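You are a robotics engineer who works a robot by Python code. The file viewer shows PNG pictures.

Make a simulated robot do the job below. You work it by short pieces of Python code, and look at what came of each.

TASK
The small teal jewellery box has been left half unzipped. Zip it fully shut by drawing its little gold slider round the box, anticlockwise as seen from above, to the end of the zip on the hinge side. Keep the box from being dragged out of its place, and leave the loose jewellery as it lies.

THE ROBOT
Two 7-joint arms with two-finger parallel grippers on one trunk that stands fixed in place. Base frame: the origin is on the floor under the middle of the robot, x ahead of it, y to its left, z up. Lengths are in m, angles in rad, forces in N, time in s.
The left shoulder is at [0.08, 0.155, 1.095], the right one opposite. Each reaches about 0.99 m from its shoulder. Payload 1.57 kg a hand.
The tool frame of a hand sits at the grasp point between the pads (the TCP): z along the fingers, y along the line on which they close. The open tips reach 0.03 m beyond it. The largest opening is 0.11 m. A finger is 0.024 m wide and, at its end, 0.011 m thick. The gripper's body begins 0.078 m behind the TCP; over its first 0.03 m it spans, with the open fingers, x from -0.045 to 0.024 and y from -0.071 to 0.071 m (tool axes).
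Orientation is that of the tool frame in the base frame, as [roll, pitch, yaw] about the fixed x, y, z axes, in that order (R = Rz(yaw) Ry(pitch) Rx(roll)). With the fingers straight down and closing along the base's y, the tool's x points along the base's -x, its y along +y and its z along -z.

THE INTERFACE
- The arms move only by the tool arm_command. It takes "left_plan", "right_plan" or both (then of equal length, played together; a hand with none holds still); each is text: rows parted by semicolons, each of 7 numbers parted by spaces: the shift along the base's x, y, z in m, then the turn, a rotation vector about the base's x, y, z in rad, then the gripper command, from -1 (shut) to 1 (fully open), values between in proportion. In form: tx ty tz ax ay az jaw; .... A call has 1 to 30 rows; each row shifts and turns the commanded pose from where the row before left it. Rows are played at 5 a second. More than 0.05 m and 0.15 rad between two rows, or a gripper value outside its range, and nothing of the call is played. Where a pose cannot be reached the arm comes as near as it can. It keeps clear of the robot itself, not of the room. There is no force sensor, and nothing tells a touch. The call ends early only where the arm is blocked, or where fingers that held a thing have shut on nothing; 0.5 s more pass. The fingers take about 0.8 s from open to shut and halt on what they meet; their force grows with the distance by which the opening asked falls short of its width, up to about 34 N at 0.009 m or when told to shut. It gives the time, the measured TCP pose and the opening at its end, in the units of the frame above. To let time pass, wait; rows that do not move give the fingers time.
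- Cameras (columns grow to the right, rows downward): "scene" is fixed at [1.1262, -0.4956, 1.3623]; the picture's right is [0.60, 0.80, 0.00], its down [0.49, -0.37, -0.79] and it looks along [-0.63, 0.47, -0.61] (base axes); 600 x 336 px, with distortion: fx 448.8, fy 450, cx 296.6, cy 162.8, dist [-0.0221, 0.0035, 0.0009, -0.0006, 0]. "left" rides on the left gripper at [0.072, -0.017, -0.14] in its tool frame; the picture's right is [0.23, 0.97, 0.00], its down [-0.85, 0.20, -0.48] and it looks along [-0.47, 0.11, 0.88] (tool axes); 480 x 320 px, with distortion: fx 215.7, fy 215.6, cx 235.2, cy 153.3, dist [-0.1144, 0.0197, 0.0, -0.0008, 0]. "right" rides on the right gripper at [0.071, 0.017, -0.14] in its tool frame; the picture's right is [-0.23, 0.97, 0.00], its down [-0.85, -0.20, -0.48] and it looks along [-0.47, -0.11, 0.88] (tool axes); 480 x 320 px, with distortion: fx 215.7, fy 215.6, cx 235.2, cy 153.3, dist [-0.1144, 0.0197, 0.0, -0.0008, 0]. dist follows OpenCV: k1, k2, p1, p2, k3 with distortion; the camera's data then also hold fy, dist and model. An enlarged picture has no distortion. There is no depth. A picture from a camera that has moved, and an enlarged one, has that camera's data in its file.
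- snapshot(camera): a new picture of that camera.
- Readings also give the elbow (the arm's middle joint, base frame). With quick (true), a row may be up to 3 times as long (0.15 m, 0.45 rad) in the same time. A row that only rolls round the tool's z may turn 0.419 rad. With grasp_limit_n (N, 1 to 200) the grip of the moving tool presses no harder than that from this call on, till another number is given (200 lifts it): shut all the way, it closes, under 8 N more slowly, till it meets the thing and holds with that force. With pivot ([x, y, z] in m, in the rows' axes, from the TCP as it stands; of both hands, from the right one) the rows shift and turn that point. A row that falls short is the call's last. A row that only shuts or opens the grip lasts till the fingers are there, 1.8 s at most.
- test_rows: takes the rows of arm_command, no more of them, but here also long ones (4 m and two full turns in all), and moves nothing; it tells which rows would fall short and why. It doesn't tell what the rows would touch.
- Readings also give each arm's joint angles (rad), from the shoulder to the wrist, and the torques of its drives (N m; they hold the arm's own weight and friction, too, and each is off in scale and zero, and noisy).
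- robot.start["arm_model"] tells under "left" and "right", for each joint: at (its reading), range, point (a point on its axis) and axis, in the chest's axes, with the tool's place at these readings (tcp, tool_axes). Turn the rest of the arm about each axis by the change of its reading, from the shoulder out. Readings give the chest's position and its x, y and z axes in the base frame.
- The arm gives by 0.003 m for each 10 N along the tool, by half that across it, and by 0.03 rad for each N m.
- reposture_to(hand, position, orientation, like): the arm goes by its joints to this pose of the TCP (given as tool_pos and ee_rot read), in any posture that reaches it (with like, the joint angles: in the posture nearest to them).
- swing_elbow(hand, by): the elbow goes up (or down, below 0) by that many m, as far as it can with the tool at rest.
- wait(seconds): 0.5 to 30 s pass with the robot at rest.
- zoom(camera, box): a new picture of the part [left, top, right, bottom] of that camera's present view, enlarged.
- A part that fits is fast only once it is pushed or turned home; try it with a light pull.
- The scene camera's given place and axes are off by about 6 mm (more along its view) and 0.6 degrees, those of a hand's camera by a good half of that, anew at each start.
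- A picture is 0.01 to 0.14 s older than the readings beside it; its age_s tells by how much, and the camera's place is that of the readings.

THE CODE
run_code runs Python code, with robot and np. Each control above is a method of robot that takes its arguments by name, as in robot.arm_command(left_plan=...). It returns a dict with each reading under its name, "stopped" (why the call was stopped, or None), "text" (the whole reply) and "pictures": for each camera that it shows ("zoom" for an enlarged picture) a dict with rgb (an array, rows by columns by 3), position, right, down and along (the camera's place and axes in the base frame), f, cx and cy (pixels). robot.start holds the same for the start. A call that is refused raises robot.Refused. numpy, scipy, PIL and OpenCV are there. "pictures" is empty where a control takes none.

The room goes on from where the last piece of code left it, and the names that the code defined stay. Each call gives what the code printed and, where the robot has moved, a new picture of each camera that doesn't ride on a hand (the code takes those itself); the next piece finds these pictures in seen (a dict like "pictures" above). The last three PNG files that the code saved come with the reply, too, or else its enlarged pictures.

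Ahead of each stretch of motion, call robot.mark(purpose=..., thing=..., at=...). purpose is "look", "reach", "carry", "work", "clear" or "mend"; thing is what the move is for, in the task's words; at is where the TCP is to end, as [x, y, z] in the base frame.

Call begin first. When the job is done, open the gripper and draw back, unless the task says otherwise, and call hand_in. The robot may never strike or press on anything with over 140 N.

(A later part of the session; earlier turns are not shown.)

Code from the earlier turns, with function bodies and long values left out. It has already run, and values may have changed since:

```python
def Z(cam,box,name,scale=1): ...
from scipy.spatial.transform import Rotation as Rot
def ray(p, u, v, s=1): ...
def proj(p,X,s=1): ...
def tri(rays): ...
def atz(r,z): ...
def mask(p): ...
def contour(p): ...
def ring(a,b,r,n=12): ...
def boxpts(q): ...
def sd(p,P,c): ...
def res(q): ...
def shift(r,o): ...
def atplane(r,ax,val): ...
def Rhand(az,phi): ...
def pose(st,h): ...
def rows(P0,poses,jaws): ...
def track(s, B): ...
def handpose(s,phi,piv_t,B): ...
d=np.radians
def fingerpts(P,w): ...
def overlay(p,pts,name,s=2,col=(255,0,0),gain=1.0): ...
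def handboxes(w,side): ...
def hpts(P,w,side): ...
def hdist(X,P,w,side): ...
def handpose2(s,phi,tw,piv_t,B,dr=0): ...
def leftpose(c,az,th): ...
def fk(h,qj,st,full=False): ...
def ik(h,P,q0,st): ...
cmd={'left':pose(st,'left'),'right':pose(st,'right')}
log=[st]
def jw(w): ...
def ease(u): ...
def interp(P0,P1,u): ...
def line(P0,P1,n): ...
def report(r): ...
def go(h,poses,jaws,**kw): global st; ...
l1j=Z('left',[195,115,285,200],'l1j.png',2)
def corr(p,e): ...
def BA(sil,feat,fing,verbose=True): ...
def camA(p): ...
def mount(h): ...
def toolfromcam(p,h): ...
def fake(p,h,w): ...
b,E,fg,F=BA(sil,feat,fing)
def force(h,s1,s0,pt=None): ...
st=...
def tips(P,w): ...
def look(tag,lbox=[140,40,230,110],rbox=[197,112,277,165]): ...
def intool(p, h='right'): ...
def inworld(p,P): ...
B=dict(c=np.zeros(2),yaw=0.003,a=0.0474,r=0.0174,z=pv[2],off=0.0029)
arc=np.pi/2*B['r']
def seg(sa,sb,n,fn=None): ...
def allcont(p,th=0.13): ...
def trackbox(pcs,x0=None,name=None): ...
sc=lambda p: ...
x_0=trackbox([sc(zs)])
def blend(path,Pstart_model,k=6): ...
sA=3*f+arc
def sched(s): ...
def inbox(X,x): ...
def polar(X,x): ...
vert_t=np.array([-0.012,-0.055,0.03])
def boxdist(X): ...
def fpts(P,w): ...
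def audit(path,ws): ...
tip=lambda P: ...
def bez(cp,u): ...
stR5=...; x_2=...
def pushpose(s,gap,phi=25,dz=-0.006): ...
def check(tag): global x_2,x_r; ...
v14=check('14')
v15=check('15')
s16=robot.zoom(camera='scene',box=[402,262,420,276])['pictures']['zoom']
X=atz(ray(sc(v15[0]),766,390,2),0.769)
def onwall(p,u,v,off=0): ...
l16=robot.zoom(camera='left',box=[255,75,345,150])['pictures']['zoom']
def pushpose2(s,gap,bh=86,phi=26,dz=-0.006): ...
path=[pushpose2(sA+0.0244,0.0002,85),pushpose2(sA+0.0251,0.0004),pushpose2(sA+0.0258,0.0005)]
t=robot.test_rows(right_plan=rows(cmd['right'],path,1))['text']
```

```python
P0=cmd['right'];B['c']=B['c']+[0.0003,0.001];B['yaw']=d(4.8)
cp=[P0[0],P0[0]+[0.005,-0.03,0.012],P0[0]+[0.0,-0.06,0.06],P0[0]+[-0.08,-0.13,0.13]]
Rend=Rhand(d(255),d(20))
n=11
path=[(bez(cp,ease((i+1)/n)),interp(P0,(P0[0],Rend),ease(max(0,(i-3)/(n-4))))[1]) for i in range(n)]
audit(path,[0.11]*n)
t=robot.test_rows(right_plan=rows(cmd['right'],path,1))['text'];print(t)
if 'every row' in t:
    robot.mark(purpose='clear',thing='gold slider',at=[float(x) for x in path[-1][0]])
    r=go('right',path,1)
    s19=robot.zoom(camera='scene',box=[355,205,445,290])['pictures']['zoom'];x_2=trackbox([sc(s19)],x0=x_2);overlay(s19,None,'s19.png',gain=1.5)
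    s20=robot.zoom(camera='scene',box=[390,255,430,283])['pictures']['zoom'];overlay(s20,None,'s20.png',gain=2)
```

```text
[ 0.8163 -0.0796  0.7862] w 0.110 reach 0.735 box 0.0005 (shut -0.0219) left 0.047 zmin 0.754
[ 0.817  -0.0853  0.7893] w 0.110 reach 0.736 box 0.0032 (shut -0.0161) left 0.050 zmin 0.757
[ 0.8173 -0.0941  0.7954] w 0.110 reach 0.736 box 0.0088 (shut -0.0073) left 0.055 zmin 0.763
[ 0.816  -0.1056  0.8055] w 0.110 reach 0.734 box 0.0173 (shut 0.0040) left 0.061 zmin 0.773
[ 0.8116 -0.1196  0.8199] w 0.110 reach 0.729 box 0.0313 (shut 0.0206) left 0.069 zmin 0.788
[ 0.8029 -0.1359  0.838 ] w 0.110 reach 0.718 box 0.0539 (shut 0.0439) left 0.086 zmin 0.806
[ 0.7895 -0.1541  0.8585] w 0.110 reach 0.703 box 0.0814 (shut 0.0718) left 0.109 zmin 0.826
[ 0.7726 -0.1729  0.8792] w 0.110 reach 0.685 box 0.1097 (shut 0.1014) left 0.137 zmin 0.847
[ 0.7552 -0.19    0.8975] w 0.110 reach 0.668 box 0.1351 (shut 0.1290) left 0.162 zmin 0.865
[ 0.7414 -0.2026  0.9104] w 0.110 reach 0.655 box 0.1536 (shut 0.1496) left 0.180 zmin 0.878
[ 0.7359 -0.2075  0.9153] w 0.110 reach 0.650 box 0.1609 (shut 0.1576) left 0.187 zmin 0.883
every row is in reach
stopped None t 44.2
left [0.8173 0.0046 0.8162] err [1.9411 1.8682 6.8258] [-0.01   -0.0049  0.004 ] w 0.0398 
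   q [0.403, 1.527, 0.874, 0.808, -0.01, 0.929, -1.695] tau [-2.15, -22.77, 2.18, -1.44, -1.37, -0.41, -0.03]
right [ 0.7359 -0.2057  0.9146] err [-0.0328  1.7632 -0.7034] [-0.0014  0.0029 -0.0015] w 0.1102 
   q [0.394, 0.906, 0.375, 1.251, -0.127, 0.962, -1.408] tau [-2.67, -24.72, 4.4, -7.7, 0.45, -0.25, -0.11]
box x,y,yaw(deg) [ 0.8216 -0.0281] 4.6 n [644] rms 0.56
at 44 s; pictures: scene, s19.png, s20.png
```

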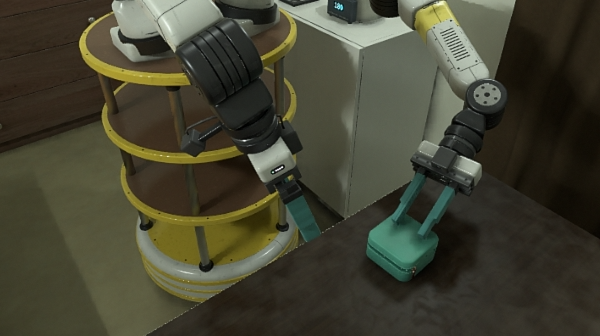

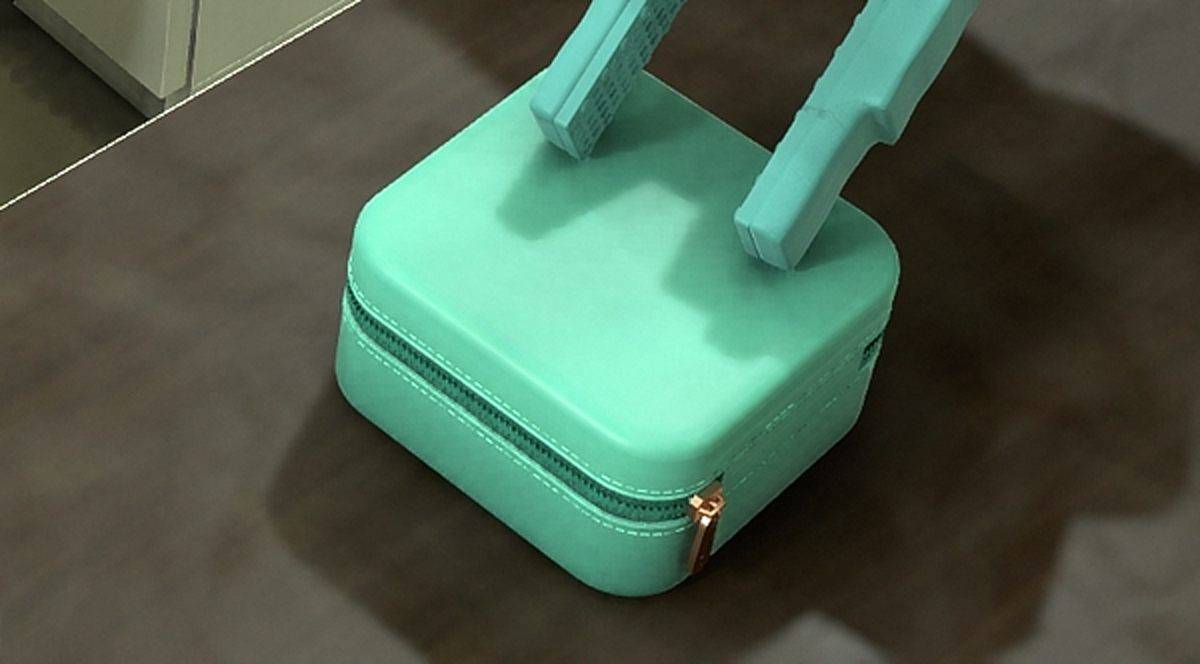

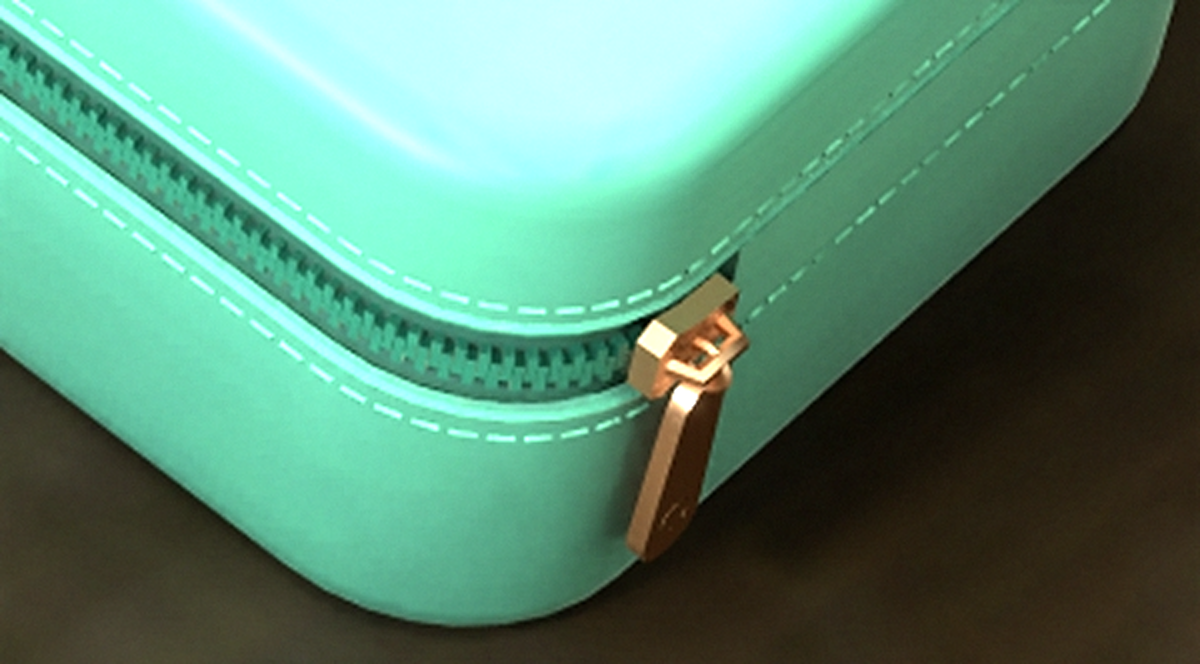

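```python
P0=cmd['left']
cp=[P0[0],P0[0]+[0,0,0.04],P0[0]+[-0.01,0.02,0.08],P0[0]+[-0.06,0.10,0.12]]
n=10
path=[(bez(cp,ease((i+1)/n)),P0[1]) for i in range(n)]
jl=[float(np.interp(i,[2,7],[jw(0.04),1])) for i in range(n)]
t=robot.test_rows(left_plan=rows(cmd['left'],path,jl))['text'];print(t)
if 'every row' in t:
    robot.mark(purpose='clear',thing='jewellery box lid',at=[float(x) for x in path[-1][0]])
    r=go('left',path,jl)
    s21=robot.zoom(camera='scene',box=[355,205,445,285])['pictures']['zoom'];x_2=trackbox([sc(s21)],x0=x_2);overlay(s21,None,'s21.png',gain=1.5)
    print('shift mm',(x_2[:2]-x_0[:2])*1000,'turn',np.degrees(x_2[2]-x_0[2]))
    s22=robot.zoom(camera='scene',box=[390,255,430,283])['pictures']['zoom'];overlay(s22,None,'s22.png',gain=1.7)
    lj=robot.snapshot(camera='left')['pictures']['left'];overlay(corr(lj,E['left']),np.array([atz(ray(corr(l1j,E['left']),u,v,2),0.745) for u,v in[(488,115),(538,125)]]),'lj.png',gain=1.3)
```

```text
every row is in reach
stopped None t 47.0
left [0.7541 0.105  0.9295] err [-1.2589  2.2682  0.1258] [ 0.0018 -0.0027 -0.    ] w 0.1102 
   q [0.689, 1.21, 0.916, 1.232, 0.023, 0.92, -1.658] tau [-4.03, -26.91, 8.75, -3.62, 0.9, -0.08, -0.02]
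right [ 0.7363 -0.2058  0.9149] err [ 0.3672  1.6632 -0.4034] [ 0.0025  0.0057 -0.0001] w 0.1102 
   q [0.396, 0.906, 0.377, 1.253, -0.126, 0.962, -1.412] tau [-3.38, -25.85, 4.14, -7.39, 0.34, -0.29, -0.1]
box x,y,yaw(deg) [ 0.8215 -0.0279] 4.52 n [761] rms 0.47
shift mm [2.2472 2.3838] turn 4.394015762200182
at 47 s; pictures: scene, s21.png, s22.png, lj.png
```

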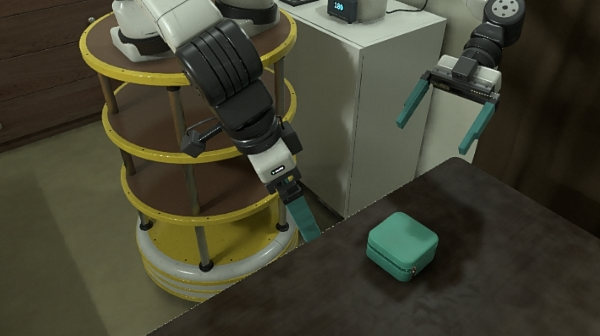

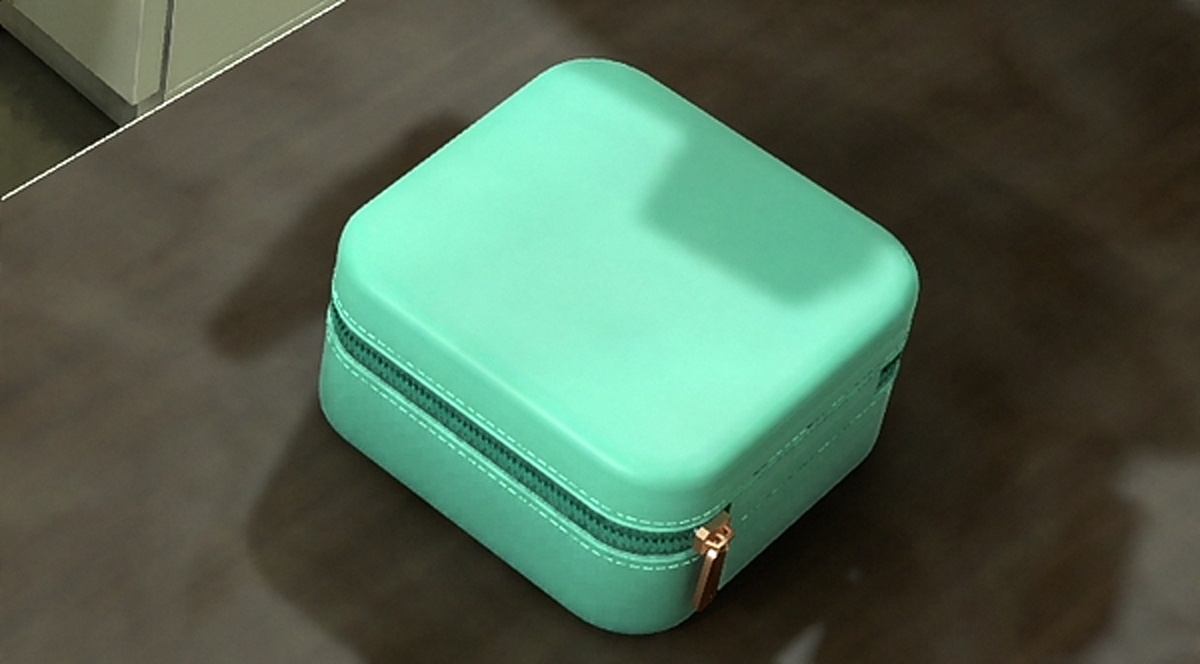

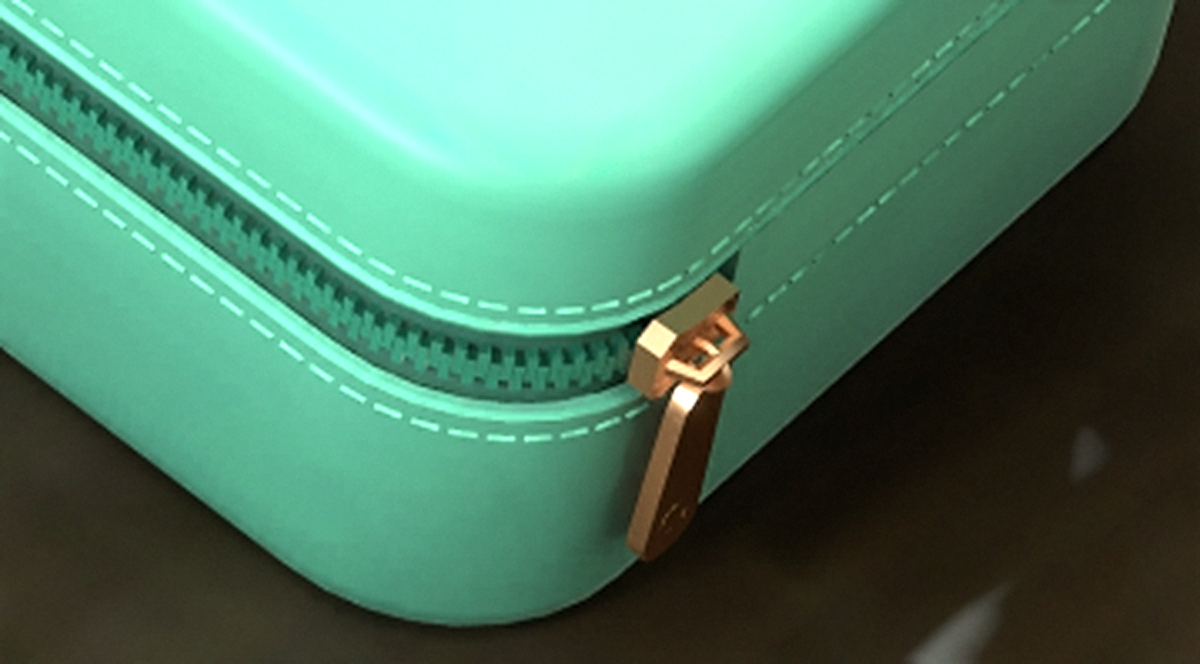

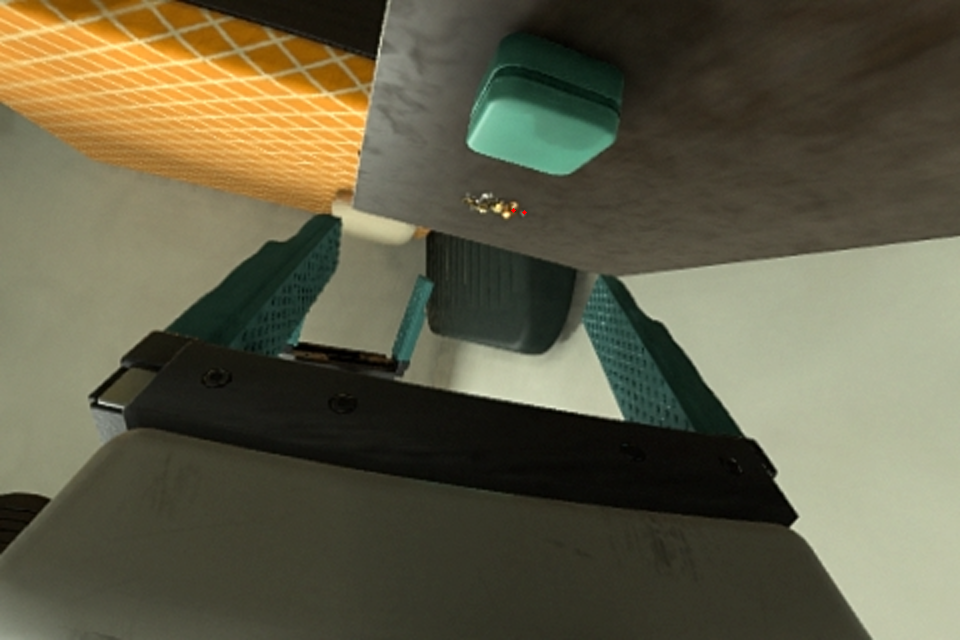

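Request:
hand_in()

```text
Handed in.
```

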